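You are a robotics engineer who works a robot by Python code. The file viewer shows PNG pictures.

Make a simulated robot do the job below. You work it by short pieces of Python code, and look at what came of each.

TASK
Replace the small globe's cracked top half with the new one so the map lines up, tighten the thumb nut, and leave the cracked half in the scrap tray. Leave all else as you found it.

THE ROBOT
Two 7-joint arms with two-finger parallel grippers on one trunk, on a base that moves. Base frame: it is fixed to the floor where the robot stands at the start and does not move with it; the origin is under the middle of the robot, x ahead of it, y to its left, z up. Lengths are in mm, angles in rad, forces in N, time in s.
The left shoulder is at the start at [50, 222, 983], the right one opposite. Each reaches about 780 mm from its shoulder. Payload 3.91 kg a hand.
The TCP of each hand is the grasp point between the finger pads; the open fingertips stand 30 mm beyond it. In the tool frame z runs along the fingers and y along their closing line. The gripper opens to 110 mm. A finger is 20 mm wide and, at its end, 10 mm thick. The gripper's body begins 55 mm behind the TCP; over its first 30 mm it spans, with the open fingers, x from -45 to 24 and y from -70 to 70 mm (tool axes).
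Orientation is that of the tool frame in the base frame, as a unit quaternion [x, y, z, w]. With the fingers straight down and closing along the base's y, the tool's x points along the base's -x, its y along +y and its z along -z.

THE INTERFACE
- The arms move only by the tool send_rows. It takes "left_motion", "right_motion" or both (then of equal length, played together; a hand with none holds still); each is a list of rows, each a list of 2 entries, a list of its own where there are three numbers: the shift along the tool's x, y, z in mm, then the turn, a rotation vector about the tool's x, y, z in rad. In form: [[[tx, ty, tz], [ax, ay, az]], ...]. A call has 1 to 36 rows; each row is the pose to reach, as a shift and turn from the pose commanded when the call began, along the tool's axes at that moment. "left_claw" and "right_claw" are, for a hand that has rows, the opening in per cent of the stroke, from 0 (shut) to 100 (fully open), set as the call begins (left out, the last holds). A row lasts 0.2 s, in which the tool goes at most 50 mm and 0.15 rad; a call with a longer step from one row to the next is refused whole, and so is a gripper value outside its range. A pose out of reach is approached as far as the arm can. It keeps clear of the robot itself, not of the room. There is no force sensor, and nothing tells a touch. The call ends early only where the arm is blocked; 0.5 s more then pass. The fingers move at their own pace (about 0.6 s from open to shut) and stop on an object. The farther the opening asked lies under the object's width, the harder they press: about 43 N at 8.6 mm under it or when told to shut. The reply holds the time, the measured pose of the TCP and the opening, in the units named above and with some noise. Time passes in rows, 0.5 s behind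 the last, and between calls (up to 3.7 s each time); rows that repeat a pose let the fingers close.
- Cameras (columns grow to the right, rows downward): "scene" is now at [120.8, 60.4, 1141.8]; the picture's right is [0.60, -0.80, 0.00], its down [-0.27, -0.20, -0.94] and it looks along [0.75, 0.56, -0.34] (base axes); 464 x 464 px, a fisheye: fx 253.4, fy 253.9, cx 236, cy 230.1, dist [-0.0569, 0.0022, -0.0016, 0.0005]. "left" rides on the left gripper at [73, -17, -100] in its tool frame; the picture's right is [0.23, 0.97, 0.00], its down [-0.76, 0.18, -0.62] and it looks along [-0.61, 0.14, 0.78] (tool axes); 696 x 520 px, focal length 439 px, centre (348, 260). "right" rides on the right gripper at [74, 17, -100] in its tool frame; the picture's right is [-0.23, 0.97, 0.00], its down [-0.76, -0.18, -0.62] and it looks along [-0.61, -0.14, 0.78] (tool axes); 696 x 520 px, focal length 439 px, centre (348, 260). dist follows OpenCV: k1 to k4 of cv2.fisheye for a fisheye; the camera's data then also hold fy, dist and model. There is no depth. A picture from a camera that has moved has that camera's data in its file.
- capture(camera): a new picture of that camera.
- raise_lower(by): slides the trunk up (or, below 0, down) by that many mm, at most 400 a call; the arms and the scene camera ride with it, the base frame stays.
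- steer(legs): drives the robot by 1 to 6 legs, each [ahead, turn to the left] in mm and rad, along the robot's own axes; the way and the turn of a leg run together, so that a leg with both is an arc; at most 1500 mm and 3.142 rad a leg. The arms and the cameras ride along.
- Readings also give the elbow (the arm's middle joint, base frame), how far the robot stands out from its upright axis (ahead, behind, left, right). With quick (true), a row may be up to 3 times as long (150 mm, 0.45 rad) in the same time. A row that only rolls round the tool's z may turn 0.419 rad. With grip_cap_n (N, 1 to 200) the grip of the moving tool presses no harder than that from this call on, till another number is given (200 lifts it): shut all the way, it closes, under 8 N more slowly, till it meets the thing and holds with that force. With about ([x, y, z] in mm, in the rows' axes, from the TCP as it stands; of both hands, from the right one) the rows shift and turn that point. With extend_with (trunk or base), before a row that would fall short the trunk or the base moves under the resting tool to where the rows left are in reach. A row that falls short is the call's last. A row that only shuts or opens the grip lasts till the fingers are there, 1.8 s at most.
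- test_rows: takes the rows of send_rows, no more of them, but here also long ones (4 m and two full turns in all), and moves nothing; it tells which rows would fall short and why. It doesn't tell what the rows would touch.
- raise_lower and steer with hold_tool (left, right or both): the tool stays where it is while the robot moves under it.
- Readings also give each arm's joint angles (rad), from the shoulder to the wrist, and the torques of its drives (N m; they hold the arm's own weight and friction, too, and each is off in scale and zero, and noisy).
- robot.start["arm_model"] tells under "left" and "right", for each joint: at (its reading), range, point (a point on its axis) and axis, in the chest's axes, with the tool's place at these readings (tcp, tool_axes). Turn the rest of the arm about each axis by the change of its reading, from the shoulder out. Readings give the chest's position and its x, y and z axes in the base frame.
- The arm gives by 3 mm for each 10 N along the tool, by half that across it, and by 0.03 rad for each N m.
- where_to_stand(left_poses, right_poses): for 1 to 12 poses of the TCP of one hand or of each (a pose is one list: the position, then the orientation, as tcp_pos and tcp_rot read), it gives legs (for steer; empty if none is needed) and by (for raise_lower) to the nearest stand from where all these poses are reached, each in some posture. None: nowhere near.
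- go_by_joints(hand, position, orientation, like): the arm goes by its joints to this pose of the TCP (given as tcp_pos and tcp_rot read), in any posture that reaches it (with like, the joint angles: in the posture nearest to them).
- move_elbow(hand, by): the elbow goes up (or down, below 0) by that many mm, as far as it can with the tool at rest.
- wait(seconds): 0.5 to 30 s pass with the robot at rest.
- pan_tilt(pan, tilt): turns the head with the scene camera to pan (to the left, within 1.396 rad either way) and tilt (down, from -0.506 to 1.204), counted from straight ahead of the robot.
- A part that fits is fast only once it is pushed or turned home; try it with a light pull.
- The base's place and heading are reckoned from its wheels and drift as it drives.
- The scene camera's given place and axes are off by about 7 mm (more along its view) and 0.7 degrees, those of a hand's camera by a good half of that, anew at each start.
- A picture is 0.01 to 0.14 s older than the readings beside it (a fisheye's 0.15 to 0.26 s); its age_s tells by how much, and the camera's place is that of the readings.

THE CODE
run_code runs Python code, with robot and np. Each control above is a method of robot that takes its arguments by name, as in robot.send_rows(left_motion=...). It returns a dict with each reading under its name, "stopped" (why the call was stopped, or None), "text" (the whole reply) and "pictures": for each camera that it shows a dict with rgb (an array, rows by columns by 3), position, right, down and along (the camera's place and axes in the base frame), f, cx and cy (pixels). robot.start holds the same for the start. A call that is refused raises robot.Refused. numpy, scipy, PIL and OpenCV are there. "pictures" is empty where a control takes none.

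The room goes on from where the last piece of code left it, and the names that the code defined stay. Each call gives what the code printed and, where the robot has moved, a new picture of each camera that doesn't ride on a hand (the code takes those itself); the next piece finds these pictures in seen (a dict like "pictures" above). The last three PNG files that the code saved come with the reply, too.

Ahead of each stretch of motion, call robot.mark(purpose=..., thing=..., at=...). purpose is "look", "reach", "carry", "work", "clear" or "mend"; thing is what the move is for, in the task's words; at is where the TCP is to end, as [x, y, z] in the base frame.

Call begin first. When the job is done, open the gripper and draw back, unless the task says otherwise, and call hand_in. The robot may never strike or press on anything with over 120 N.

Request:
begin()

```text
The code runs in /workdir/runs/start0.
time_s: 0.0
left_tcp_pos: [272.5, 337.9, 1102.9]
left_tcp_rot: [-0.001, 1.0, 0.0, 0.001]
left_finger_gap: 109.9
left_joint angles: [0.208, 2.286, 0.396, 1.785, 2.452, -1.904, 0.449]
left_joint torques: [3.31, 6.6, 3.39, -3.56, 0.02, 0.1, -0.05]
left_elbow: [27.6, 443.1, 1183.1]
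right_tcp_pos: [399.0, 61.9, 1122.1]
right_tcp_rot: [0.0, 1.0, 0.0, 0.0]
right_finger_gap: 110.1
right_joint angles: [2.309, -0.155, -1.529, 0.773, -0.963, 2.011, -2.058]
right_joint torques: [11.7, 4.0, 2.11, -3.18, 0.01, -0.18, 0.01]
right_elbow: [266.0, -155.2, 1177.5]
trunk travel left (down, up): [-225.0, 257.0]
robot x, y, heading: [1.5, 0.9, 0.005]
stands out: [445.0, 293.0, 515.0, 293.0]
chest position: [0.5, -0.7, 983.5]
chest axes: [[1.0, 0.0, 0.0], [0.0, 1.0, 0.0], [0.0, 0.0, 1.0]]
head pan, tilt: [0.642, 0.346]
at 0 s; pictures: scene
```

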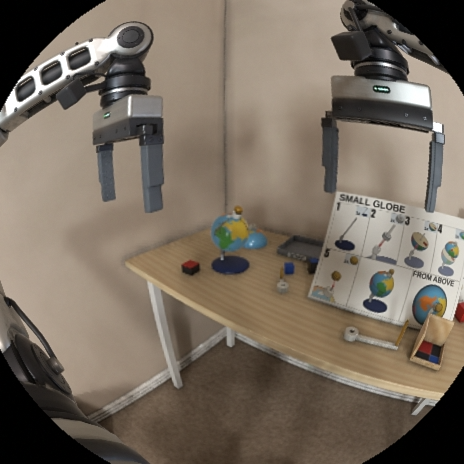

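```python
from PIL import Image
import cv2, json
print(robot.start.keys())
print(robot.start["arm_model"])
def save(p,name,scale=1):
    im=Image.fromarray(p['rgb'])
    if scale!=1: im=im.resize((int(im.width*scale),int(im.height*scale)),Image.LANCZOS)
    im.save(name)
P={}
for c in ['scene','left','right']:
    r=robot.capture(camera=c)
    p=r['pictures'][c]; P[c]=p
    print({k:v for k,v in p.items() if k!='rgb'})
    save(p,c+'0.png',3 if c=='scene' else 1.5)
```

```text
dict_keys(['stopped', 'text', 'time_s', 'left_tcp_pos', 'left_tcp_rot', 'left_finger_gap', 'left_joint angles', 'left_joint torques', 'left_elbow', 'right_tcp_pos', 'right_tcp_rot', 'right_finger_gap', 'right_joint angles', 'right_joint torques', 'right_elbow', 'trunk travel left (down, up)', 'robot x, y, heading', 'stands out', 'chest position', 'chest axes', 'head pan, tilt', 'pictures', 'arm_model'])
{'left': {'at': [0.20717, 2.28708, 0.39636, 1.7846, 2.45184, -1.90328, 0.44785], 'range': [[-1.15192, 2.96706], [-0.40143, 2.56563], [-2.56563, 2.56563], [0.03491, 2.51327], [-2.86234, 2.86234], [-2.00713, 2.00713], [-3.00197, 3.00197]], 'point': [[50.0, 157.8, 0.0], [50.0, 222.2, 0.0], [37.9, 289.6, 57.4], [26.7, 441.6, 200.7], [106.1, 417.7, 245.5], [273.1, 337.8, 309.6], [273.1, 337.8, 254.6]], 'axis': [[0.0, -1.0, 0.0], [0.9786, 0.0, 0.2057], [0.1351, -0.7543, -0.6425], [0.521, 0.6057, -0.6014], [-0.8523, 0.4078, -0.3276], [-0.4318, -0.902, 0.0003], [-0.001, 0.0008, 1.0]], 'slides': [False, False, False, False, False, False, False], 'tcp': [273.2, 337.7, 119.6], 'tool_axes': [[-1.0, -0.0014, -0.001], [-0.0014, 1.0, -0.0008], [0.001, -0.0008, -1.0]]}, 'right': {'at': [2.30977, -0.15446, -1.52908, 0.77283, -0.9629, 2.00992, -2.05757], 'range': [[-1.15192, 2.96706], [-0.40143, 2.56563], [-2.56563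, 2.56563], [0.03491, 2.51327], [-2.86234, 2.86234], [-2.00713, 2.00713], [-3.00197, 3.00197]], 'point': [[50.0, -157.8, 0.0], [50.0, -222.2, 0.0], [115.2, -208.5, 59.4], [264.5, -156.7, 196.6], [315.8, -95.0, 246.1], [398.9, 61.6, 329.5], [398.9, 61.6, 274.5]], 'axis': [[0.0, -1.0, 0.0], [0.6735, 0.0, -0.7392], [0.7304, 0.1539, 0.6655], [-0.6682, -0.0411, 0.7429], [0.424, 0.7995, 0.4256], [-0.8835, 0.4685, 0.0001], [0.0001, 0.0004, -1.0]], 'slides': [False, False, False, False, False, False, False], 'tcp': [398.9, 61.6, 139.5], 'tool_axes': [[-1.0, 0.0008, -0.0001], [0.0008, 1.0, 0.0004], [0.0001, 0.0004, -1.0]]}}
{'position': array([ 120.8,   60.4, 1141.8]), 'right': array([ 0.5992, -0.8006,  0.    ]), 'down': array([-0.271 , -0.2029, -0.941 ]), 'along': array([ 0.7533,  0.5638, -0.3385]), 'f': 253.4, 'cx': 236.0, 'cy': 230.1, 'fy': 253.9, 'dist': array([-0.0569,  0.0022, -0.0016,  0.0005]), 'model': 'fisheye', 'age_s': 0.207}
{'position': array([ 199.2,  321.7, 1203.2]), 'right': array([-2.288e-01,  9.734e-01, -1.000e-04]), 'down': array([0.7613, 0.179 , 0.6233]), 'along': array([ 0.6068,  0.1425, -0.782 ]), 'f': 438.8, 'cx': 348.0, 'cy': 260.0, 'age_s': 0.048}
{'position': array([ 325.5,   78.1, 1223. ]), 'right': array([ 0.227 ,  0.9739, -0.001 ]), 'down': array([ 0.7615, -0.1769,  0.6236]), 'along': array([ 0.6072, -0.1423, -0.7818]), 'f': 438.8, 'cx': 348.0, 'cy': 260.0, 'age_s': 0.025}
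at 0 s; pictures: scene0.png, left0.png, right0.png
```

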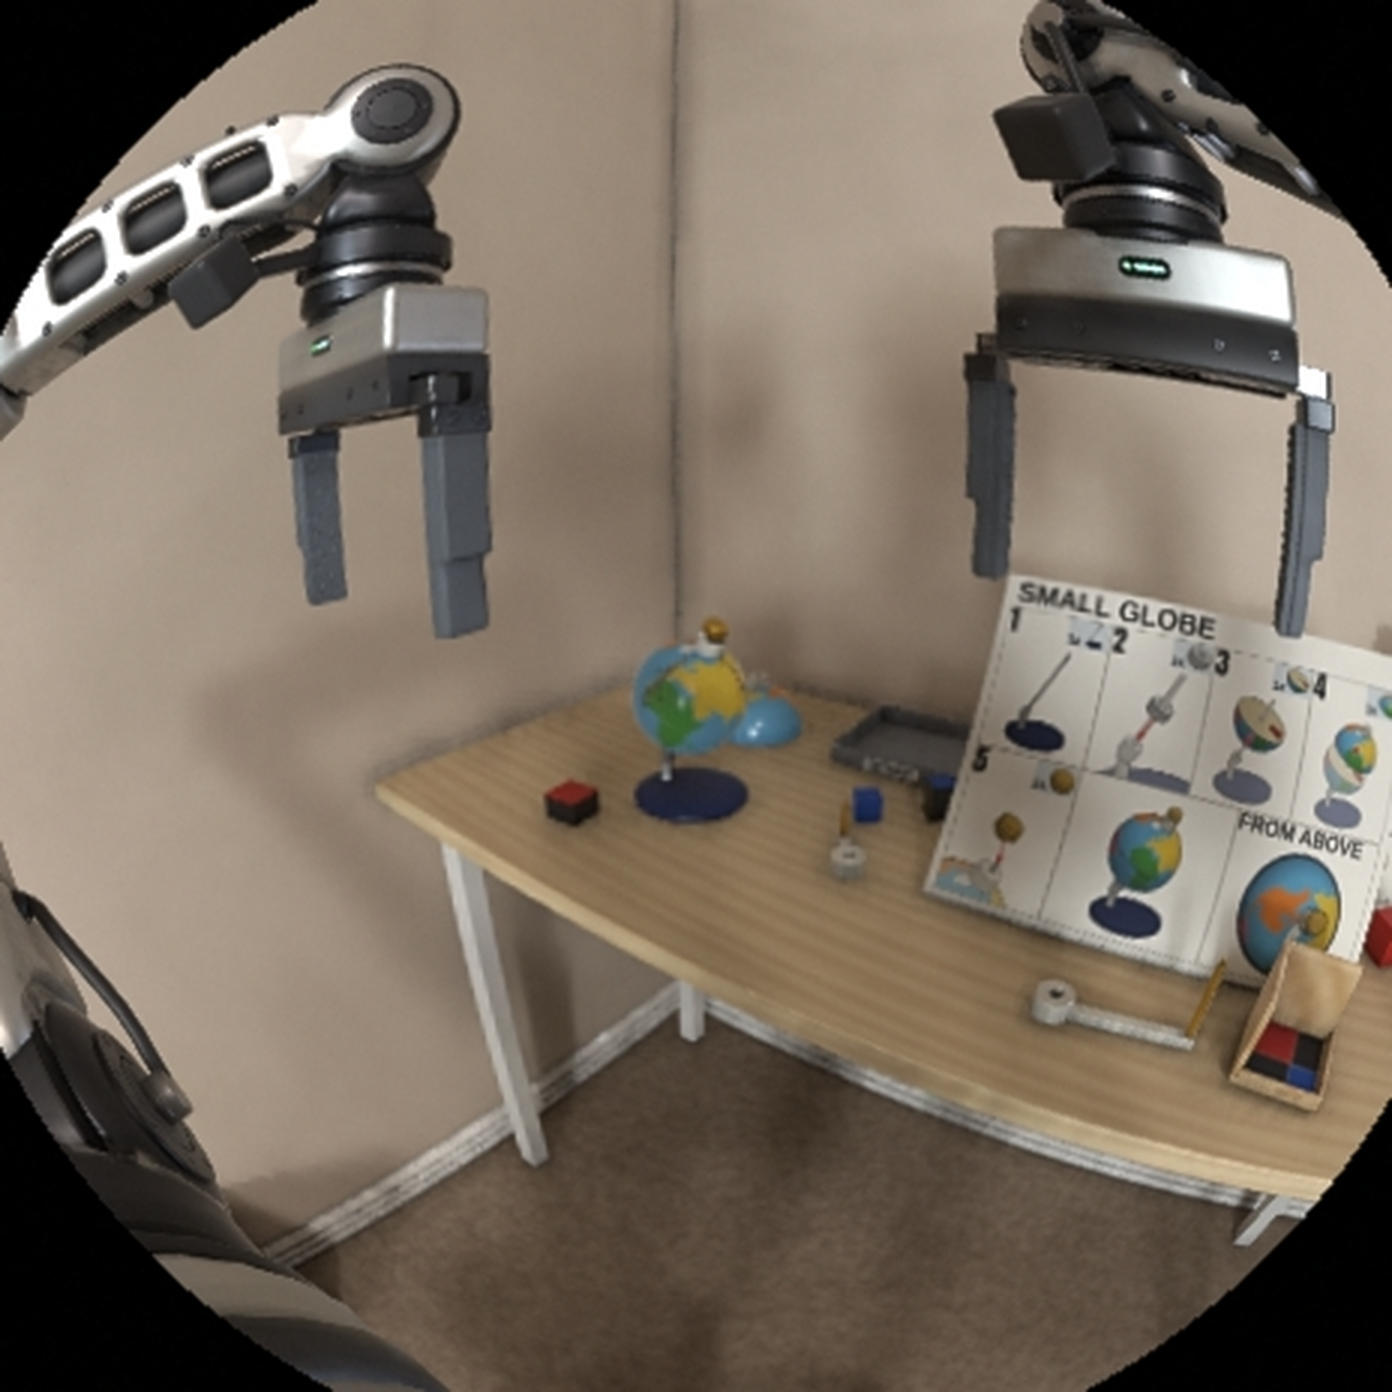

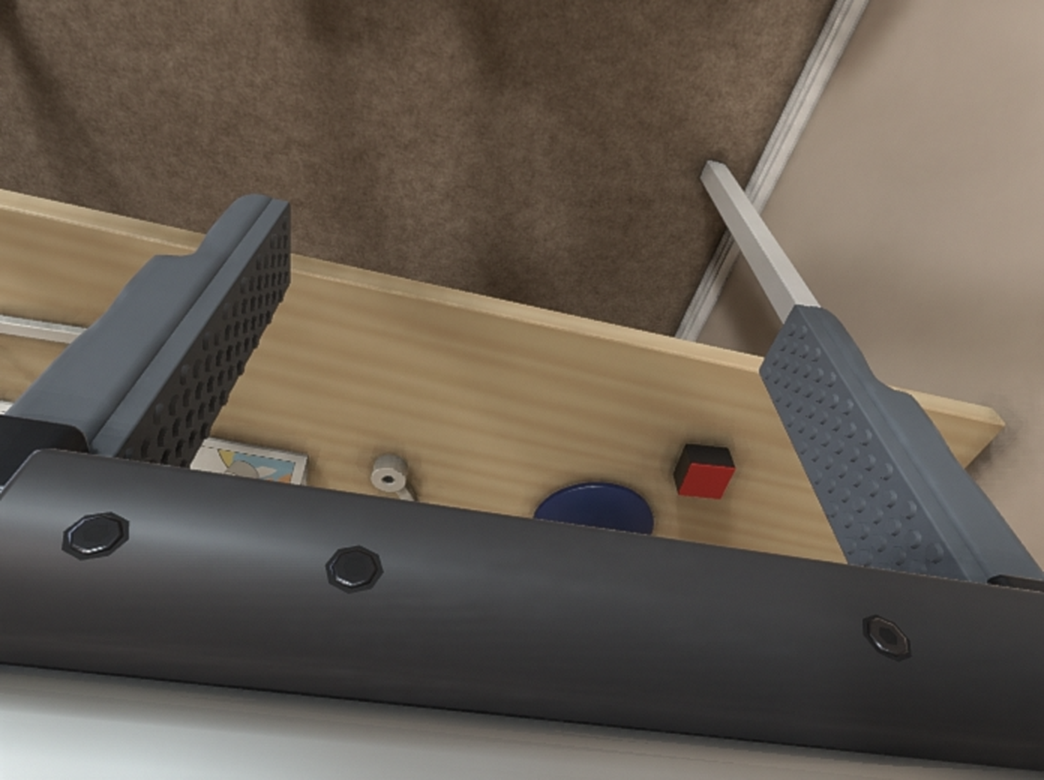

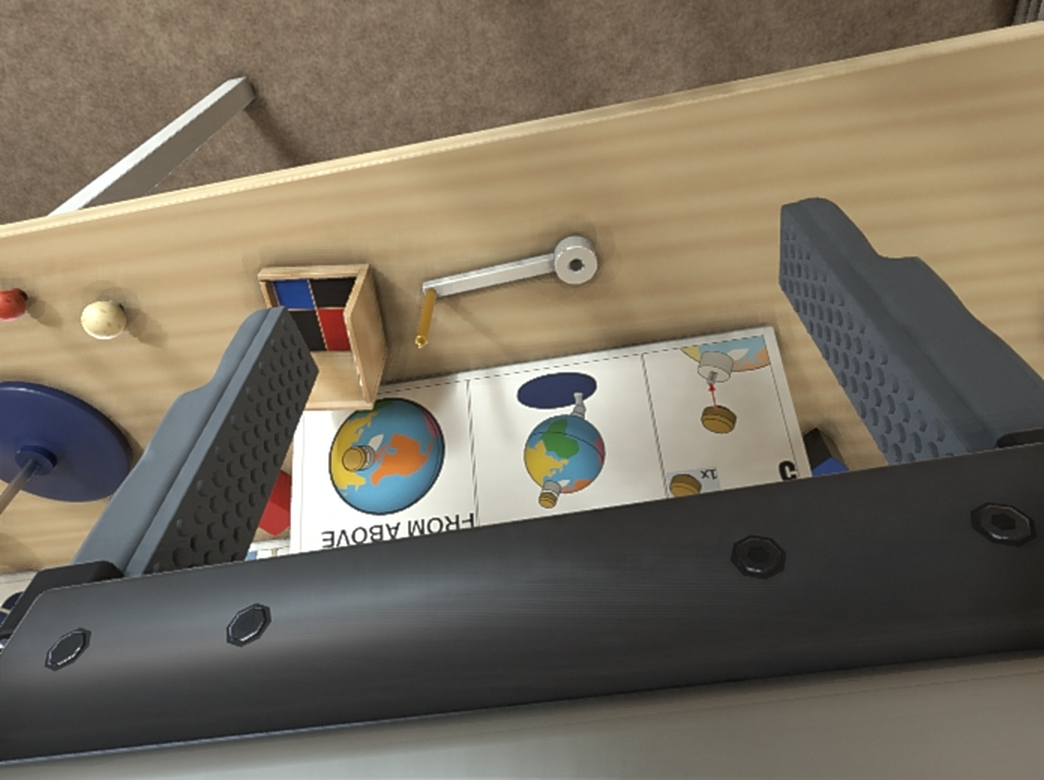

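```python
from scipy.spatial.transform import Rotation as R
def ray(p,u,v):
    if p.get('model')=='fisheye':
        K=np.array([[p['f'],0,p['cx']],[0,p['fy'],p['cy']],[0,0,1]])
        x=(u-p['cx'])/p['f']; y=(v-p['cy'])/p['fy']
        td=np.hypot(x,y); t=td; k=p['dist']
        for i in range(20):
            f=t*(1+k[0]*t**2+k[1]*t**4+k[2]*t**6+k[3]*t**8)-td
            df=1+3*k[0]*t**2+5*k[1]*t**4+7*k[2]*t**6+9*k[3]*t**8
            t-=f/df
        d=np.array([x/max(td,1e-9)*np.sin(t),y/max(td,1e-9)*np.sin(t),np.cos(t)])
    else:
        d=np.array([(u-p['cx'])/p['f'],(v-p['cy'])/p['f'],1.])
    w=d[0]*p['right']+d[1]*p['down']+d[2]*p['along']
    return np.array(p['position'],float),w/np.linalg.norm(w)
def proj(p,X):
    X=np.atleast_2d(np.array(X,float))-p['position']
    c=np.stack([X@p['right'],X@p['down'],X@p['along']],1)
    if p.get('model')=='fisheye':
        r=np.hypot(c[:,0],c[:,1]); t=np.arctan2(r,c[:,2]); k=p['dist']
        td=t*(1+k[0]*t**2+k[1]*t**4+k[2]*t**6+k[3]*t**8)
        o=np.stack([p['cx']+p['f']*td*c[:,0]/r,p['cy']+p['fy']*td*c[:,1]/r],1)
    else:
        o=np.stack([p['cx']+p['f']*c[:,0]/c[:,2],p['cy']+p['f']*c[:,1]/c[:,2]],1)
    return o
def tri(obs):
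    A=np.zeros((3,3));b=np.zeros(3);rs=[]
    for p,u,v in obs:
        o,d=ray(p,u,v);M=np.eye(3)-np.outer(d,d);A+=M;b+=M@o;rs.append((o,M))
    X=np.linalg.solve(A,b)
    return X,[round(float(np.linalg.norm(M@(X-o))),1) for o,M in rs]
def onz(p,u,v,z):
    o,d=ray(p,u,v);return o+d*(z-o[2])/d[2]
def crop(p,u0,v0,u1,v1,s,name):
    im=Image.fromarray(p['rgb']).crop((u0,v0,u1,v1)).resize(((u1-u0)*s,(v1-v0)*s),Image.BICUBIC)
    im.save(name)
np.set_printoptions(precision=2,suppress=True)
S,L,Rr=P['scene'],P['left'],P['right']
print('hub top',tri([(S,1055/3,992/3),(Rr,577/1.5,263/1.5)]))
print('red cube top',tri([(S,572/3,792/3),(L,705/1.5,481/1.5)]))
print('hub2',tri([(S,848/3,856/3),(L,387/1.5,479/1.5)]))
print('corner',tri([(S,377/3,788/3),(L,1003/1.5,424/1.5)]))
print('sheet corner',tri([(S,926/3,889/3),(L,307/1.5,455/1.5),(Rr,773/1.5,328/1.5)]))
crop(S,190,190,330,300,9,'c1.png')
crop(S,300,180,464,340,8,'c2.png')
crop(Rr,190,200,550,380,4,'c3.png')
```

```text
hub top (array([556.15,  71.91, 786.68]), [6.8, 6.8])
red cube top (array([590.26, 586.71, 782.11]), [1.1, 1.1])
hub2 (array([657.01, 302.41, 778.43]), [2.1, 2.1])
corner (array([503.87, 872.16, 724.99]), [0.7, 0.7])
sheet corner (array([670.96, 222.39, 756.09]), [6.8, 1.9, 7.6])
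at 0 s; pictures: c1.png, c2.png, c3.png
```

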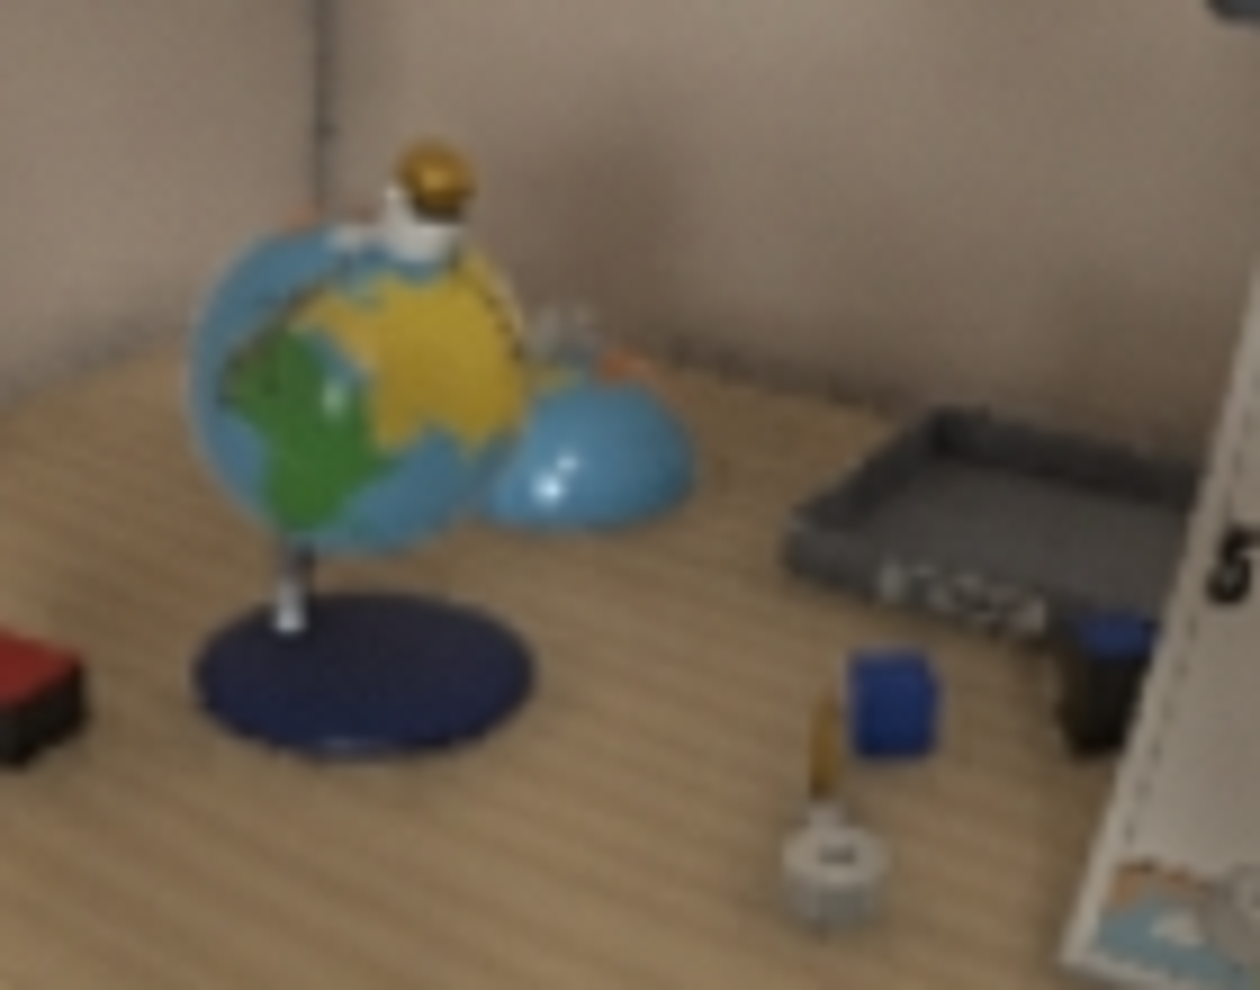

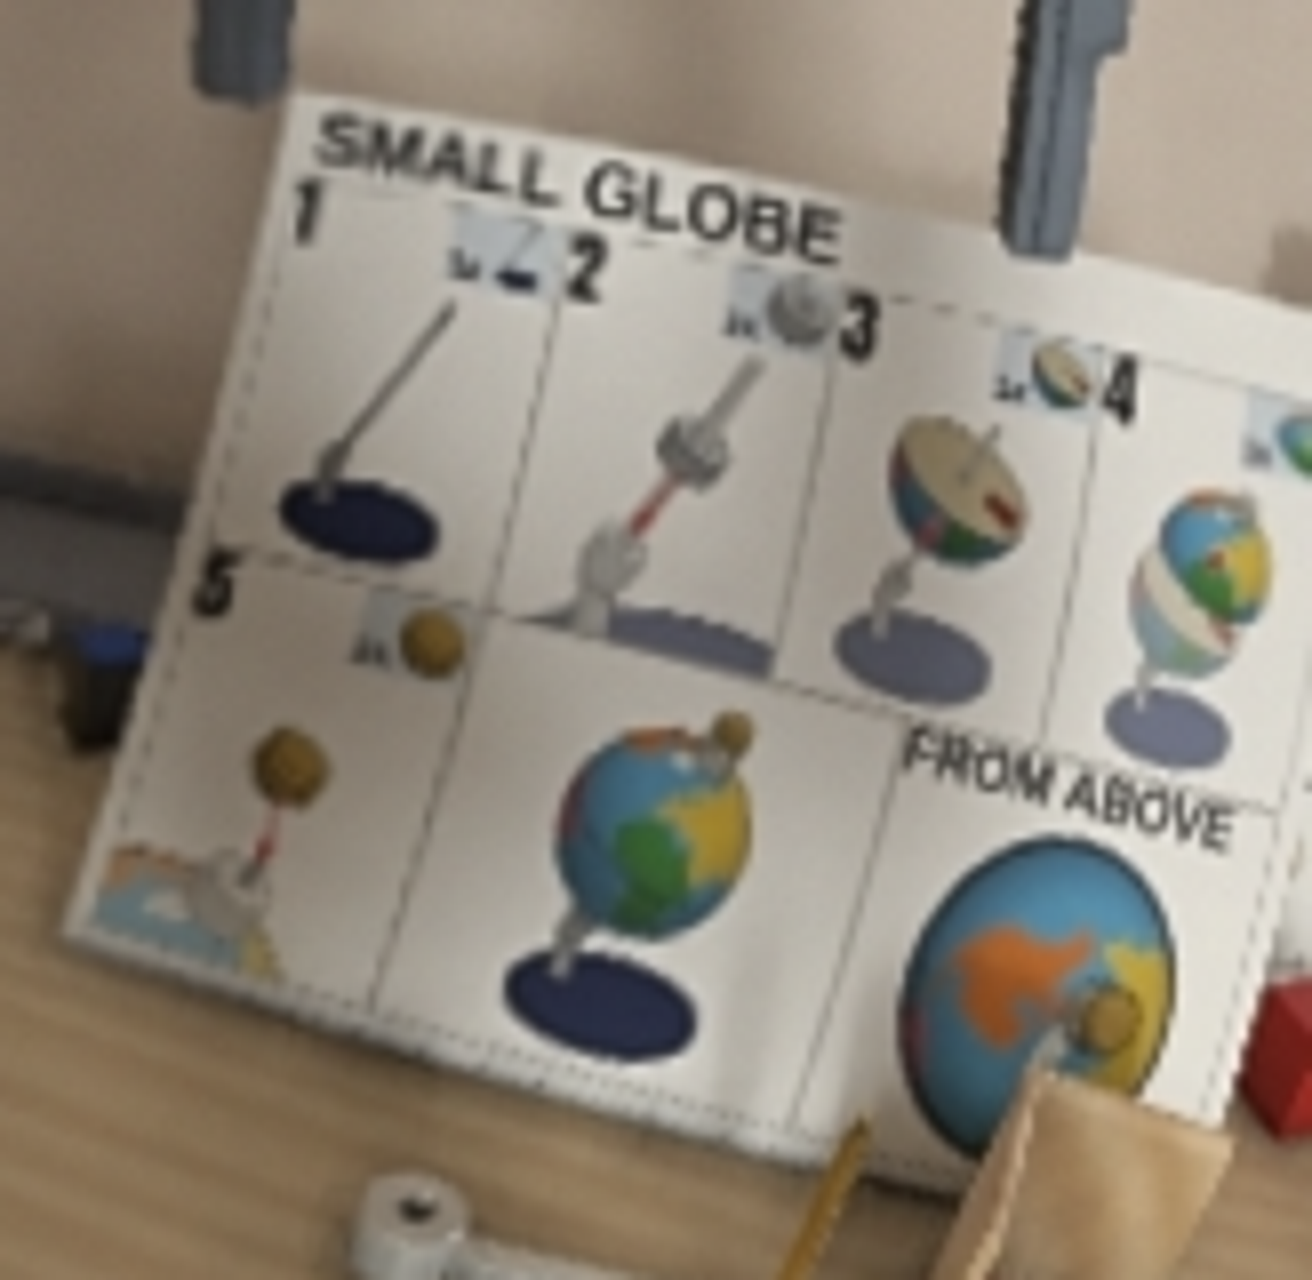

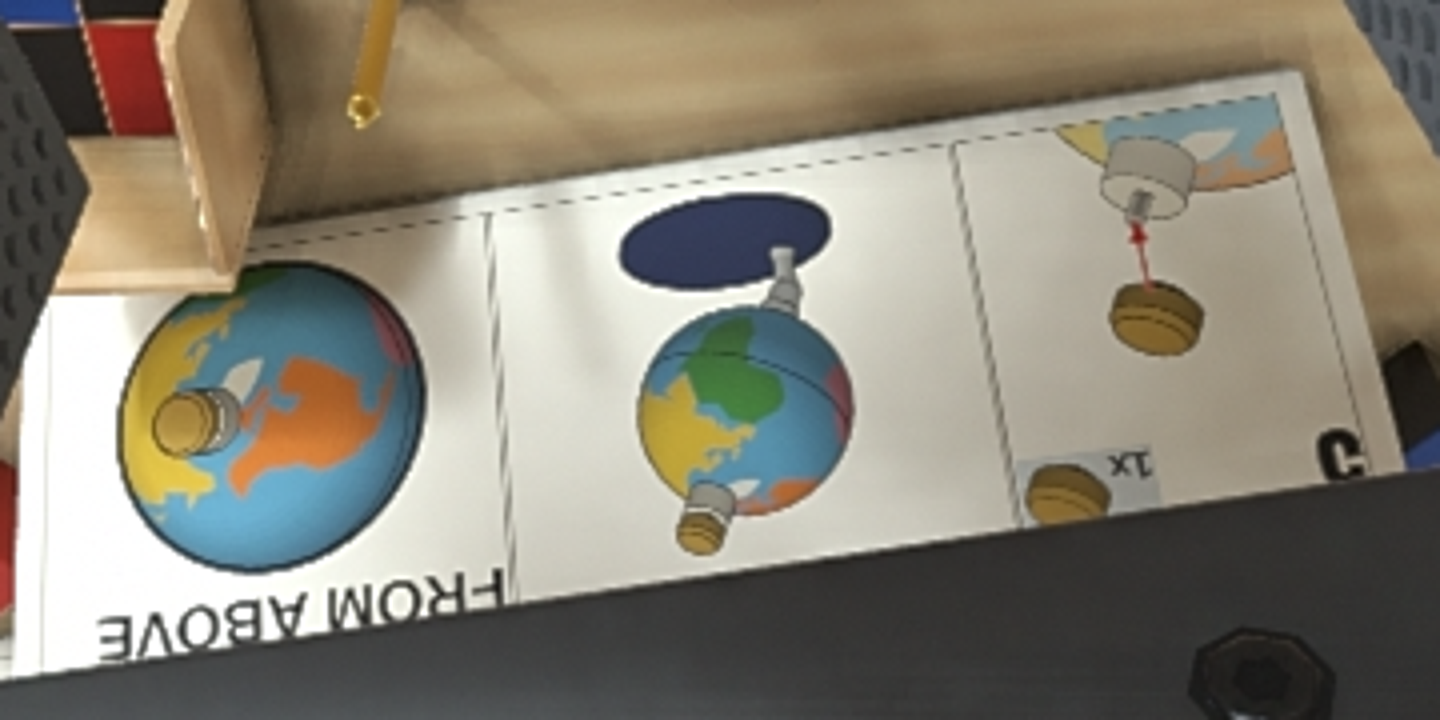

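```python
for z in (740,750,760):
    print(z)
    for n,(u,v) in dict(base=(190+365/9,190+675/9),baseL=(190+195/9,190+675/9),baseR=(190+535/9,190+675/9),basefront=(190+365/9,190+760/9),newfront=(190+580/9,190+532/9),newR=(190+697/9,190+470/9),trayFL=(190+785/9,190+570/9),trayBL=(190+940/9,190+450/9),corner=(377/3,788/3),tbl_back=(690/3,665/3),tbl_edge=(700/3,975/3),tbl_edge2=(1200/3,1175/3),blue=(190+890/9,190+750/9),sheetL=(926/3,891/3),sheetR=(1280/3,990/3),red=(572/3,822/3)).items():
        print('  ',n,onz(S,u,v,z))
    print('  L:',[onz(L,u/1.5,v/1.5,z) for u,v in [(1003,424),(300,265),(594,484),(535,520),(654,522),(307,455)]])
    print('  R:',[onz(Rr,u/1.5,v/1.5,z) for u,v in [(1003,38),(300,180),(773,328)]])
print('floor', [onz(S,u/3,v/3,0) for u,v in [(535,1163),(692,1040),(1245,1243),(280,1265),(680,1000),(1300,1215)]])
print('floor L',[onz(L,u/1.5,v/1.5,0) for u,v in [(712,165),(835,5),(678,335)]])
```

```text
740
   base [723.11 534.36 740.  ]
   baseL [683.71 585.53 740.  ]
   baseR [761.51 482.66 740.  ]
   basefront [671.81 494.41 740.  ]
   newfront [883.36 541.49 740.  ]
   newR [974.31 535.77 740.  ]
   trayFL [901.17 450.06 740.  ]
   trayBL [1065.18  452.59  740.  ]
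   corner [489.3  842.85 740.  ]
   tbl_back [1099.21  831.39  740.  ]
   tbl_edge [482.19 338.73 740.  ]
   tbl_edge2 [464.51 -80.67 740.  ]
   blue [786.85 344.71 740.  ]
   sheetL [694.58 235.57 740.  ]
   sheetR [ 695.77 -134.64  740.  ]
   red [594.29 596.9  740.  ]
  L: [array([495.03, 854.83, 740.  ]), array([476.7 , 208.62, 740.  ]), array([660.73, 505.21, 740.  ]), array([728.31, 460.25, 740.  ]), array([702.28, 585.1 , 740.  ]), array([685.74, 220.25, 740.  ])]
  R: [array([483.83, 365.47, 740.  ]), array([ 467.22, -126.02,  740.  ]), array([682.78, 219.25, 740.  ])]
750
   base [708.12 522.56 750.  ]
   baseL [669.7  572.47 750.  ]
   baseR [745.56 472.15 750.  ]
   basefront [658.1  483.61 750.  ]
   newfront [864.39 529.51 750.  ]
   newR [953.06 523.94 750.  ]
   trayFL [881.75 440.36 750.  ]
   trayBL [1041.68  442.83  750.  ]
   corner [480.13 823.38 750.  ]
   tbl_back [1074.86  812.2   750.  ]
   tbl_edge [473.2 331.8 750. ]
   tbl_edge2 [455.96 -77.16 750.  ]
   blue [770.27 337.63 750.  ]
   sheetL [680.3  231.21 750.  ]
   sheetR [ 681.46 -129.78  750.  ]
   red [582.5  583.55 750.  ]
  L: [array([488.65, 843.32, 750.  ]), array([470.71, 211.06, 750.  ]), array([650.77, 501.24, 750.  ]), array([716.88, 457.25, 750.  ]), array([691.42, 579.41, 750.  ]), array([675.24, 222.44, 750.  ])]
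  R: [array([480.55, 359.52, 750.  ]), array([ 464.29, -121.8 ,  750.  ]), array([675.38, 216.33, 750.  ])]
760
   base [693.13 510.77 760.  ]
   baseL [655.69 559.4  760.  ]
   baseR [729.62 461.64 760.  ]
   basefront [644.39 472.81 760.  ]
   newfront [845.41 517.54 760.  ]
   newR [931.82 512.11 760.  ]
   trayFL [862.33 430.67 760.  ]
   trayBL [1018.18  433.07  760.  ]
   corner [470.95 803.91 760.  ]
   tbl_back [1050.51  793.01  760.  ]
   tbl_edge [464.2  324.88 760.  ]
   tbl_edge2 [447.4  -73.65 760.  ]
   blue [753.7  330.55 760.  ]
   sheetL [666.02 226.85 760.  ]
   sheetR [ 667.15 -124.93  760.  ]
   red [570.72 570.2  760.  ]
  L: [array([482.26, 831.81, 760.  ]), array([464.72, 213.5 , 760.  ]), array([640.8 , 497.28, 760.  ]), array([705.46, 454.26, 760.  ]), array([680.56, 573.72, 760.  ]), array([664.73, 224.63, 760.  ])]
  R: [array([477.28, 353.58, 760.  ]), array([ 461.35, -117.57,  760.  ]), array([667.98, 213.41, 760.  ])]
floor [array([535.7 , 747.61,   0.  ]), array([971.23, 737.3 ,   0.  ]), array([ 954.04, -481.48,    0.  ]), array([ 17.21, 859.29,   0.  ]), array([1054.09,  834.05,    0.  ]), array([1042.36, -604.84,    0.  ])]
floor L [array([538.37, 759.76,   0.  ]), array([254.49, 847.09,   0.  ]), array([904.52, 838.47,   0.  ])]
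at 0 s; pictures: none, as the robot has not moved
```

```python
o,d=ray(S,336,192); print('sheet top', o+d*(231-o[1])/d[1])
robot.mark(purpose="look",thing="small globe and table edge",at=[272,338,1103])
r=robot.pan_tilt(pan=0.6,tilt=0.85)
print(r['text'])
S1=robot.capture(camera='scene')['pictures']['scene']; save(S1,'s1.png',3)
print({k:v for k,v in S1.items() if k!='rgb'})
```

```text
sheet top [ 820.35  231.   1017.74]
time_s: 1.3
left_tcp_pos: [272.5, 337.9, 1102.9]
left_tcp_rot: [-0.001, 1.0, 0.0, 0.001]
left_finger_gap: 109.9
left_joint angles: [0.208, 2.286, 0.396, 1.785, 2.452, -1.902, 0.449]
left_joint torques: [3.11, 6.29, 3.28, -3.53, 0.03, 0.09, -0.02]
left_elbow: [27.6, 443.1, 1183.1]
right_tcp_pos: [399.0, 61.9, 1122.1]
right_tcp_rot: [0.0, 1.0, 0.0, 0.0]
right_finger_gap: 110.1
right_joint angles: [2.309, -0.154, -1.529, 0.773, -0.963, 2.011, -2.058]
right_joint torques: [11.75, 3.96, 2.09, -3.06, -0.02, -0.2, 0.0]
right_elbow: [266.0, -155.2, 1177.5]
trunk travel left (down, up): [-225.0, 257.0]
robot x, y, heading: [1.5, 0.9, 0.005]
stands out: [445.0, 293.0, 515.0, 293.0]
chest position: [0.5, -0.7, 983.5]
chest axes: [[1.0, 0.0, 0.0], [0.0, 1.0, 0.0], [0.0, 0.0, 1.0]]
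head pan, tilt: [0.6, 0.848]
{'position': array([ 109. ,   47.3, 1094.4]), 'right': array([ 0.57, -0.82,  0.  ]), 'down': array([-0.62, -0.42, -0.66]), 'along': array([ 0.55,  0.37, -0.75]), 'f': 253.4, 'cx': 236.0, 'cy': 230.1, 'fy': 253.9, 'dist': array([-0.06,  0.  , -0.  ,  0.  ]), 'model': 'fisheye', 'age_s': 0.213}
at 1 s; pictures: scene, s1.png
```

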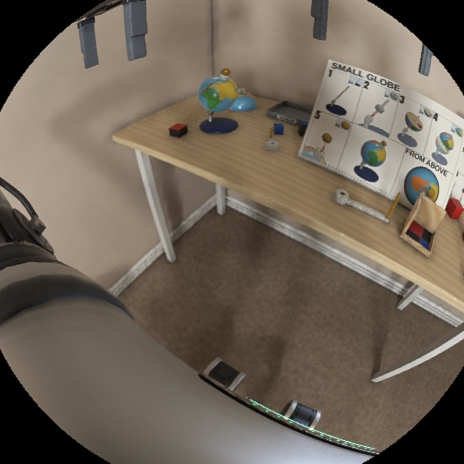

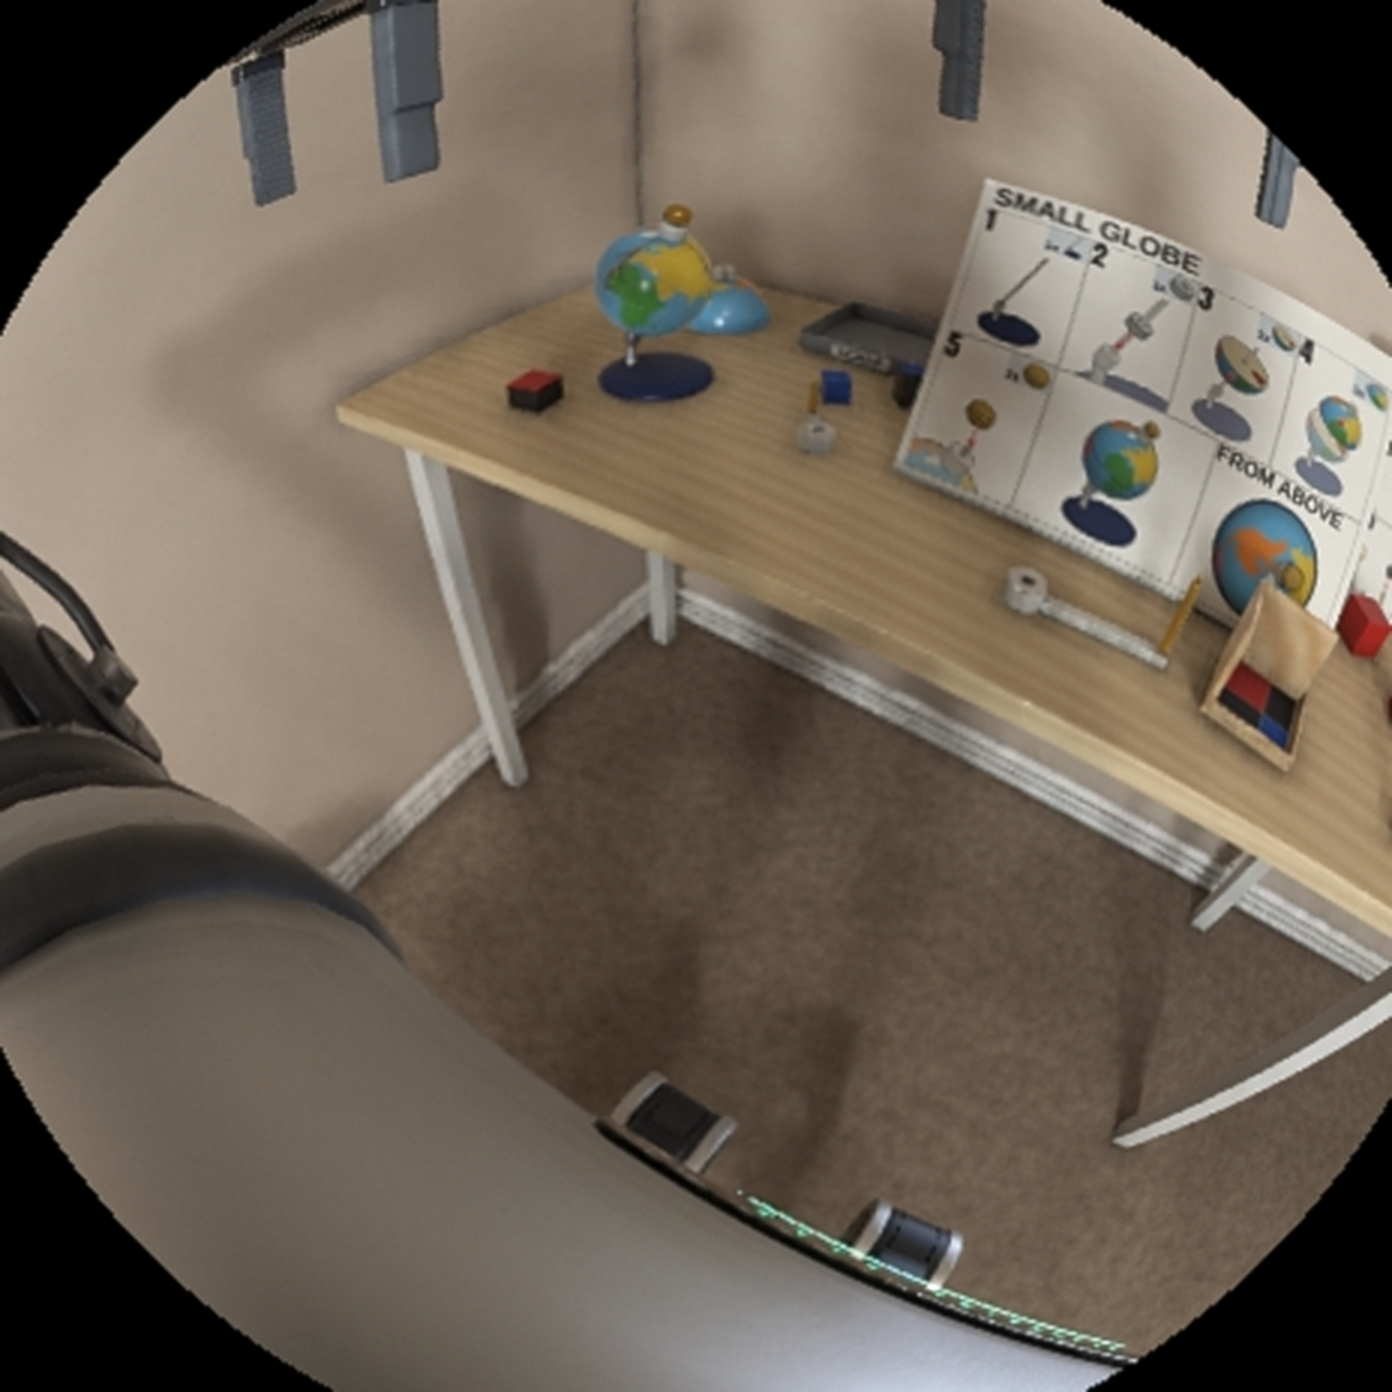

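```python
for u,v in [(680,1120),(910,1240)]:
    print('wheel',onz(S1,u/3,v/3,60))
for u,v in [(600,1125),(900,1275),(1135,1360)]:
    print('chest edge',[onz(S1,u/3,v/3,z) for z in (1000,900,750)])
print('nut',tri([(S,714/3,630/3),(S1,677/3,215/3)]))
AM=robot.start['arm_model']
def fk(hand,q):
    m=AM[hand]; T=np.eye(4); pts=[]; axs=[]
    for i in range(7):
        a=np.array(m['axis'][i],float);a/=np.linalg.norm(a);p=np.array(m['point'][i],float)
        pts.append(T[:3,:3]@p+T[:3,3]); axs.append(T[:3,:3]@a)
        Ri=R.from_rotvec(a*(q[i]-m['at'][i])).as_matrix()
        Ti=np.eye(4);Ti[:3,:3]=Ri;Ti[:3,3]=p-Ri@p
        T=T@Ti
    return T[:3,:3]@np.array(m['tcp'])+T[:3,3], T[:3,:3]@np.array(m['tool_axes']).T, np.array(pts),np.array(axs)
def frame(z,xh):
    z=np.array(z,float);z/=np.linalg.norm(z);x=np.array(xh,float);x-=z*(x@z);x/=np.linalg.norm(x)
    return np.stack([x,np.cross(z,x),z],1)
def pose7(p,M): return [float(x) for x in p]+[float(x) for x in R.from_matrix(M).as_quat()]
ax=np.array([-0.04,-0.395,0.918])
nutp=np.array([700,490,935.])
lp=[pose7([900,555,840],frame([0,0,-1],[-1,0,0])),pose7([955,370,850],frame([0.3,0,-1],[-1,0,0])),pose7(nutp+ax*50,frame(-ax,[-1,0,0]))]
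rp=[pose7(nutp+ax*20,frame(-ax,[-1,0,0])),pose7(nutp+ax*60,frame(-ax,[0,-1,0]))]
print(robot.where_to_stand(left_poses=lp,right_poses=rp))
crop(S1,185,55,325,165,9,'c1.png')
```

```text
wheel [214.61 164.75  60.  ]
wheel [ 221.58 -195.85   60.  ]
chest edge [array([ 112.24,   65.44, 1000.  ]), array([115.67,  84.65, 900.  ]), array([120.82, 113.46, 750.  ])]
chest edge [array([ 114.56,   23.56, 1000.  ]), array([120.45,  -1.58, 900.  ]), array([129.29, -39.3 , 750.  ])]
chest edge [array([ 113.71,  -16.56, 1000.  ]), array([118.7 , -84.21, 900.  ]), array([ 126.19, -185.68,  750.  ])]
nut (array([797.85, 559.9 , 912.32]), [1.1, 1.1])
{'stopped': None, 'text': 'legs: [[0.0, 0.895], [480.2, 0.0], [0.0, -1.157]]\nby: 100.0', 'legs': [[0.0, 0.895], [480.2, 0.0], [0.0, -1.157]], 'by': 100.0, 'pictures': {}}
at 1 s; pictures: scene, c1.png
```

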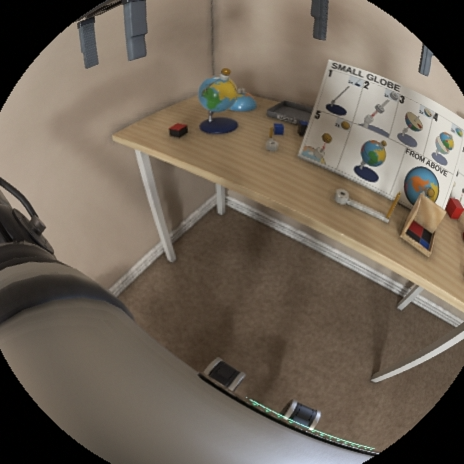

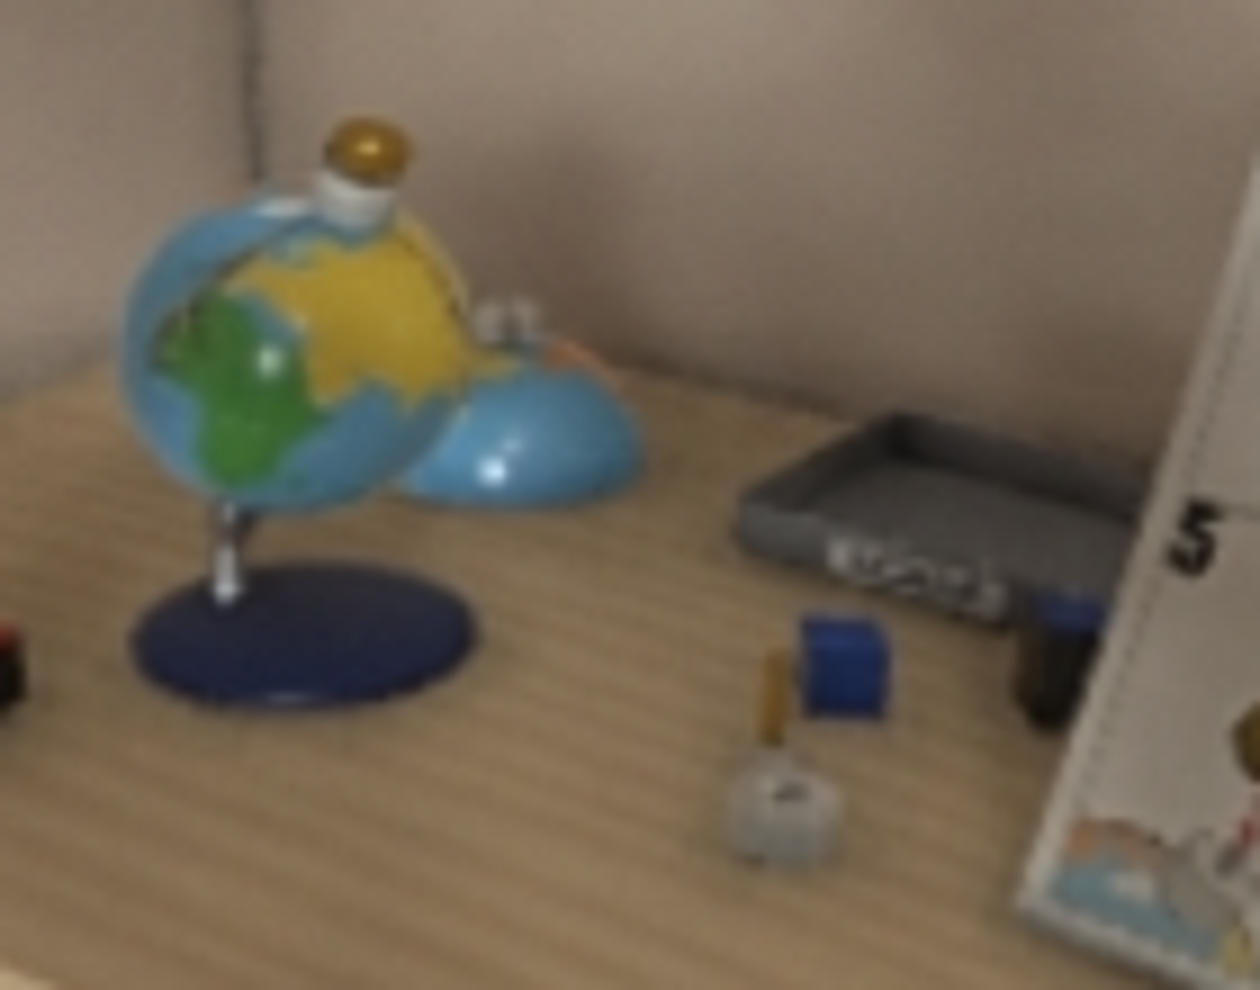

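```python
from scipy.optimize import least_squares
def Rz(a): return R.from_rotvec([0,0,a]).as_matrix()
def ik(hand,p,M,q0,w=0.02,qpref=None):
    rg=np.array(AM[hand]['range']); qp=np.array(q0 if qpref is None else qpref,float)
    def f(q):
        t,A,_,_=fk(hand,q)
        return np.r_[(t-p)/10,R.from_matrix(M.T@A).as_rotvec()*20,w*(q-qp)]
    s=least_squares(f,np.clip(q0,rg[:,0]+.021,rg[:,1]-.021),bounds=(rg[:,0]+.02,rg[:,1]-.02),max_nfev=60)
    return s.x,np.linalg.norm(s.fun[:6])*10
def tochest(st,p,M):
    x,y,h,z=st; return Rz(-h)@(np.array(p,float)-[x,y,z]),Rz(-h)@M
def pitched(az,pitch,camup):
    # fingers point toward azimuth az, pitch below horizontal
    z=np.array([np.cos(az)*np.cos(pitch),np.sin(az)*np.cos(pitch),-np.sin(pitch)])
    return frame(z,[0,0,1 if camup else -1])
bc=np.array([705,520,758.])
def presspose(dirdeg,pitchdeg,camup,r=50):
    a=np.radians(dirdeg);M=pitched(a+np.pi,np.radians(pitchdeg),camup)
    tip=bc+r*np.array([np.cos(a),np.sin(a),0])+[0,0,6]
    return tip-30*M[:,2],M
q0={'left':np.array(AM['left']['at']),'right':np.array(AM['right']['at'])}
tests=[('left','press120',*presspose(120,45,False)),('left','press180',*presspose(185,45,False)),('left','press120up',*presspose(120,45,True)),
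 ('left','collar',nutp,frame(-ax,[-1,0,0])),('left','collar+70',nutp+70*ax,frame(-ax,[-1,0,0])),('left','new',[900,555,840],frame([0,0,-1],[-1,0,0])),('left','tray',[955,370,850],frame([0,0,-1],[-1,0,0])),
 ('right','nut',nutp+20*ax,frame(-ax,[-1,0,0])),('right','nut+60',nutp+80*ax,frame(-ax,[-1,0,0]))]
for st in [(300,330,-0.2,1050),(300,300,-0.3,1050),(290,340,-0.35,1080)]:
    print(st)
    for h,n,p,M in tests:
        pc,Mc=tochest(st,p,M); q,e=ik(h,pc,Mc,q0[h]); _,_,pts,_=fk(h,q)
        sh=np.array(AM[h]['point'][1]); 
        print('  ',h,n,round(e,1),q,'elbow',(Rz(st[2])@pts[3]+[st[0],st[1],st[3]]).round(),'d',round(np.linalg.norm(pc-190*Mc[:,2]-sh)))
```

```text
(300, 330, -0.2, 1050)
   left press120 0.0 [ 0.54  1.84 -1.25  2.23  2.38 -0.26 -1.29] elbow [ 425.  829. 1106.] d 294
   left press180 49.3 [-0.28  0.6  -0.51  2.49 -0.41 -1.56  1.02] elbow [372. 705. 804.] d 172
   left press120up 0.0 [ 0.21  1.89 -0.99  2.23  2.84 -0.2   1.43] elbow [ 445.  821. 1128.] d 294
   left collar 0.0 [-0.7   2.55  0.75  2.09  1.96 -1.46  1.29] elbow [ 595.  656. 1235.] d 329
   left collar+70 0.0 [-0.71  2.55  0.99  1.98  2.05 -1.69  1.29] elbow [ 596.  653. 1236.] d 355
   left new 0.0 [-1.11  2.55  0.55  1.19  2.28 -1.11  0.41] elbow [ 653.  647. 1148.] d 508
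   left tray 98.9 [-1.13  2.55  0.87  1.41  2.   -0.92  0.82] elbow [ 655.  642. 1147.] d 586
   right nut 0.0 [ 1.86 -0.24 -1.62  1.25 -1.19  1.15 -1.87] elbow [ 590.  137. 1129.] d 498
   right nut+60 0.0 [ 1.93 -0.17 -1.54  1.28 -1.13  1.25 -1.88] elbow [ 584.  116. 1154.] d 494
(300, 300, -0.3, 1050)
   left press120 0.0 [-0.75  0.59  0.84  2.19  1.56 -1.32 -0.95] elbow [319. 712. 866.] d 305
   left press180 65.2 [-0.54  1.14 -0.51  2.49 -0.49 -1.35  1.66] elbow [441. 767. 926.] d 157
   left press120up 0.0 [ 0.74  2.01 -1.57  2.19  2.84 -0.34  1.33] elbow [ 425.  785. 1130.] d 305
   left collar 0.0 [-0.4   2.55  0.35  2.22  2.02 -1.28  1.19] elbow [ 570.  618. 1274.] d 297
   left collar+70 0.0 [-0.34  2.55  0.53  2.12  2.16 -1.49  1.15] elbow [ 556.  619. 1282.] d 322
   left new 0.0 [-0.96  2.38  0.36  1.3   2.28 -1.06  0.37] elbow [ 655.  633. 1160.] d 490
   left tray 50.5 [-1.13  2.55  0.76  1.27  2.1  -1.04  0.72] elbow [ 685.  576. 1145.] d 556
   right nut 18.1 [ 1.82 -0.38 -1.57  1.16 -1.23  1.12 -1.91] elbow [ 569.  119. 1116.] d 534
   right nut+60 3.3 [ 1.99 -0.38 -1.57  1.06 -1.03  1.22 -1.99] elbow [ 555.  124. 1159.] d 529
(290, 340, -0.35, 1080)
   left press120 0.0 [-0.2   2.02 -0.96  2.21  1.2   0.4  -0.04] elbow [ 539.  779. 1190.] d 299
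   left press180 37.0 [-0.45  0.85 -0.54  2.49 -0.48 -1.49  1.41] elbow [419. 761. 890.] d 185
   left press120up 0.0 [ 0.81  1.91 -1.7   2.21  2.84 -0.18  1.31] elbow [ 454.  822. 1134.] d 299
   left collar 0.0 [-0.57  2.55  0.45  2.19  1.96 -1.27  1.34] elbow [ 609.  630. 1282.] d 304
   left collar+70 0.0 [-0.51  2.55  0.63  2.1   2.11 -1.48  1.3 ] elbow [ 595.  632. 1293.] d 326
   left new 0.0 [-1.03  2.4   0.36  1.3   2.29 -0.98  0.44] elbow [ 670.  646. 1179.] d 490
   left tray 66.4 [-1.13  2.55  0.69  1.31  2.12 -0.92  0.78] elbow [ 688.  598. 1174.] d 567
   right nut 5.6 [ 1.72 -0.38 -1.57  1.13 -1.29  1.17 -2.  ] elbow [ 555.  145. 1121.] d 523
   right nut+60 0.0 [ 1.88 -0.33 -1.56  1.13 -1.13  1.24 -2.04] elbow [ 546.  133. 1164.] d 516
at 1 s; pictures: none, as the robot has not moved
```

```python
rng=np.random.default_rng(0)
def iks(hand,p,M,n=14,j2max=1.3):
    rg=np.array(AM[hand]['range']); out=[]
    for i in range(n):
        q=rng.uniform(rg[:,0],rg[:,1]); q[0]=rng.uniform(0,2.3); q[1]=rng.uniform(-0.2,1.0)
        pref=np.array([1.2,0.5,0,1.3,0,0,0]); 
        q,e=ik(hand,p,M,q,w=np.array([.02,.04,.01,.0,.01,.02,.005]),qpref=pref)
        if e<2 and q[1]<j2max and not any(np.abs(q-o).max()<0.2 for o in out): out.append(q)
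    return out
for st in [(300,320,-0.25,1130)]:
    print(st)
    for h,n,p,M in tests:
        pc,Mc=tochest(st,p,M); sh=np.array(AM[h]['point'][1])
        print(h,n,'d',round(np.linalg.norm(pc-190*Mc[:,2]-sh)))
        for q in iks(h,pc,Mc):
            _,_,pts,_=fk(h,q)
            print('     ',q,'elbow',(Rz(st[2])@pts[3]+[st[0],st[1],st[3]]).round())
```

```text
(300, 320, -0.25, 1130)
left press120 d 338
      [-0.41  0.25  0.68  2.05  1.19 -1.55 -1.17] elbow [328. 630. 862.]
      [ 1.77  0.4   2.55  2.05  1.83  1.34 -0.14] elbow [ 694.  580. 1167.]
      [-0.61  0.51  0.55  2.05  1.37 -1.23 -1.07] elbow [314. 706. 912.]
      [-0.66  0.58  0.52  2.05 -1.73  1.14  2.09] elbow [315. 723. 928.]
      [ 1.53  0.12  2.37  2.05  2.05  1.7  -0.01] elbow [ 699.  497. 1103.]
left press180 d 233
      [ 1.1   1.11 -2.29  2.46 -0.23 -1.58  2.19] elbow [ 589.  743. 1051.]
      [-0.69  0.56 -0.23  2.46  2.75  1.16 -2.13] elbow [298. 708. 921.]
      [ 0.92  1.16 -2.09  2.46 -0.26 -1.56  2.09] elbow [ 567.  756. 1040.]
      [ 0.11  1.19 -1.22  2.46 -0.34 -1.47  1.79] elbow [ 490.  778. 1003.]
      [-0.72  0.41 -0.16  2.46 -0.37 -1.11  0.86] elbow [271. 677. 912.]
      [-0.33  1.05 -0.73  2.46 -0.38 -1.38  1.57] elbow [430. 776. 975.]
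left press120up d 338
      [-0.67  0.59  0.52  2.05 -1.72  1.13 -1.05] elbow [315. 725. 929.]
      [ 1.4  -0.    2.26  2.05 -0.97 -1.85  0.09] elbow [ 689.  466. 1067.]
      [ 1.77  0.41  2.55  2.05 -1.31 -1.34 -0.14] elbow [ 694.  581. 1167.]
      [ 1.31 -0.07  2.19  2.05  2.26  1.94 -2.98] elbow [ 679.  448. 1043.]
      [-0.61  0.52  0.55  2.05  1.37 -1.22  2.07] elbow [314. 707. 913.]
      [-0.23  0.05  0.82  2.05  1.03 -1.79  1.85] elbow [359. 566. 838.]
      [-0.81  0.8   0.46  2.05  1.55 -0.89  2.11] elbow [329. 769. 978.]
left collar d 309
      [ 2.31  0.64 -2.53  2.17  1.75 -1.3   1.44] elbow [ 632.  638. 1283.]
      [ 1.64  0.94 -1.73  2.17 -1.68  1.86 -1.68] elbow [ 645.  698. 1140.]
      [ 1.63  0.94 -1.72  2.17  1.46 -1.87  1.46] elbow [ 645.  698. 1139.]
left collar+70 d 320
      [ 2.02  0.81 -1.92  2.13  1.75 -1.8   1.48] elbow [ 648.  669. 1219.]
      [ 2.18  0.76 -2.11  2.13 -1.33  1.67 -1.69] elbow [ 639.  661. 1251.]
left new d 508
      [ 1.86  0.71 -2.54  1.19 -0.99  0.98 -2.7 ] elbow [ 671.  645. 1181.]
      [ 1.62  0.86 -2.02  1.19 -1.38  1.2  -2.6 ] elbow [ 659.  677. 1131.]
      [ 1.1   0.85 -1.1   1.19  1.25 -1.55  0.52] elbow [ 641.  681. 1043.]
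      [ 1.22  0.88 -1.32  1.19 -1.77  1.46 -2.6 ] elbow [ 645.  685. 1064.]
      [ 0.88 -0.04  0.65  1.19  2.6   1.9   2.77] elbow [637. 464. 954.]
      [ 1.36  0.89 -1.56  1.19  1.5  -1.38  0.55] elbow [ 649.  686. 1087.]
      [ 1.39  0.89 -1.61  1.19 -1.61  1.36 -2.59] elbow [ 650.  686. 1092.]
      [ 0.94  0.77 -0.79  1.19  1.05 -1.67  0.46] elbow [ 635.  668. 1010.]
      [ 1.42 -0.27  1.67  1.19  1.66  1.39  2.46] elbow [ 668.  392. 1084.]
left tray d 579
      [ 1.5  -0.23  1.97  0.46 -1.92 -1.33  0.05] elbow [ 675.  403. 1102.]
      [ 1.21  0.07 -0.42  0.46  0.42 -1.63  0.36] elbow [ 683.  465. 1042.]
      [ 1.37  0.2  -1.38  0.46 -1.79  1.46 -2.64] elbow [ 695.  490. 1075.]
      [ 1.2  -0.09  0.29  0.46 -0.3  -1.64  0.2 ] elbow [ 673.  434. 1040.]
      [ 1.37 -0.24  1.36  0.46 -1.34 -1.46  0.04] elbow [ 670.  402. 1075.]
      [ 1.22 -0.13  0.48  0.46  2.65  1.62 -2.98] elbow [ 672.  425. 1044.]
      [ 1.42 -0.24  1.58  0.46 -1.54 -1.42  0.04] elbow [ 672.  400. 1085.]
      [ 1.28  0.16 -0.91  0.46  0.9  -1.56  0.45] elbow [ 690.  482. 1056.]
      [ 1.44  0.2  -1.7   0.46 -1.48  1.39 -2.64] elbow [ 697.  490. 1090.]
right nut d 508
      [ 1.67 -0.34 -1.69  1.19 -1.33  1.07 -1.89] elbow [ 587.  139. 1155.]
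      [ 1.53 -0.34 -1.53  1.19  1.59 -1.21  1.27] elbow [ 588.  138. 1118.]
right nut+60 d 494
      [ 1.53 -0.27 -1.34  1.28  1.53 -1.39  1.29] elbow [ 590.  119. 1122.]
      [ 1.84 -0.26 -1.68  1.28 -1.18  1.09 -1.91] elbow [ 582.  116. 1202.]
at 1 s; pictures: none, as the robot has not moved
```

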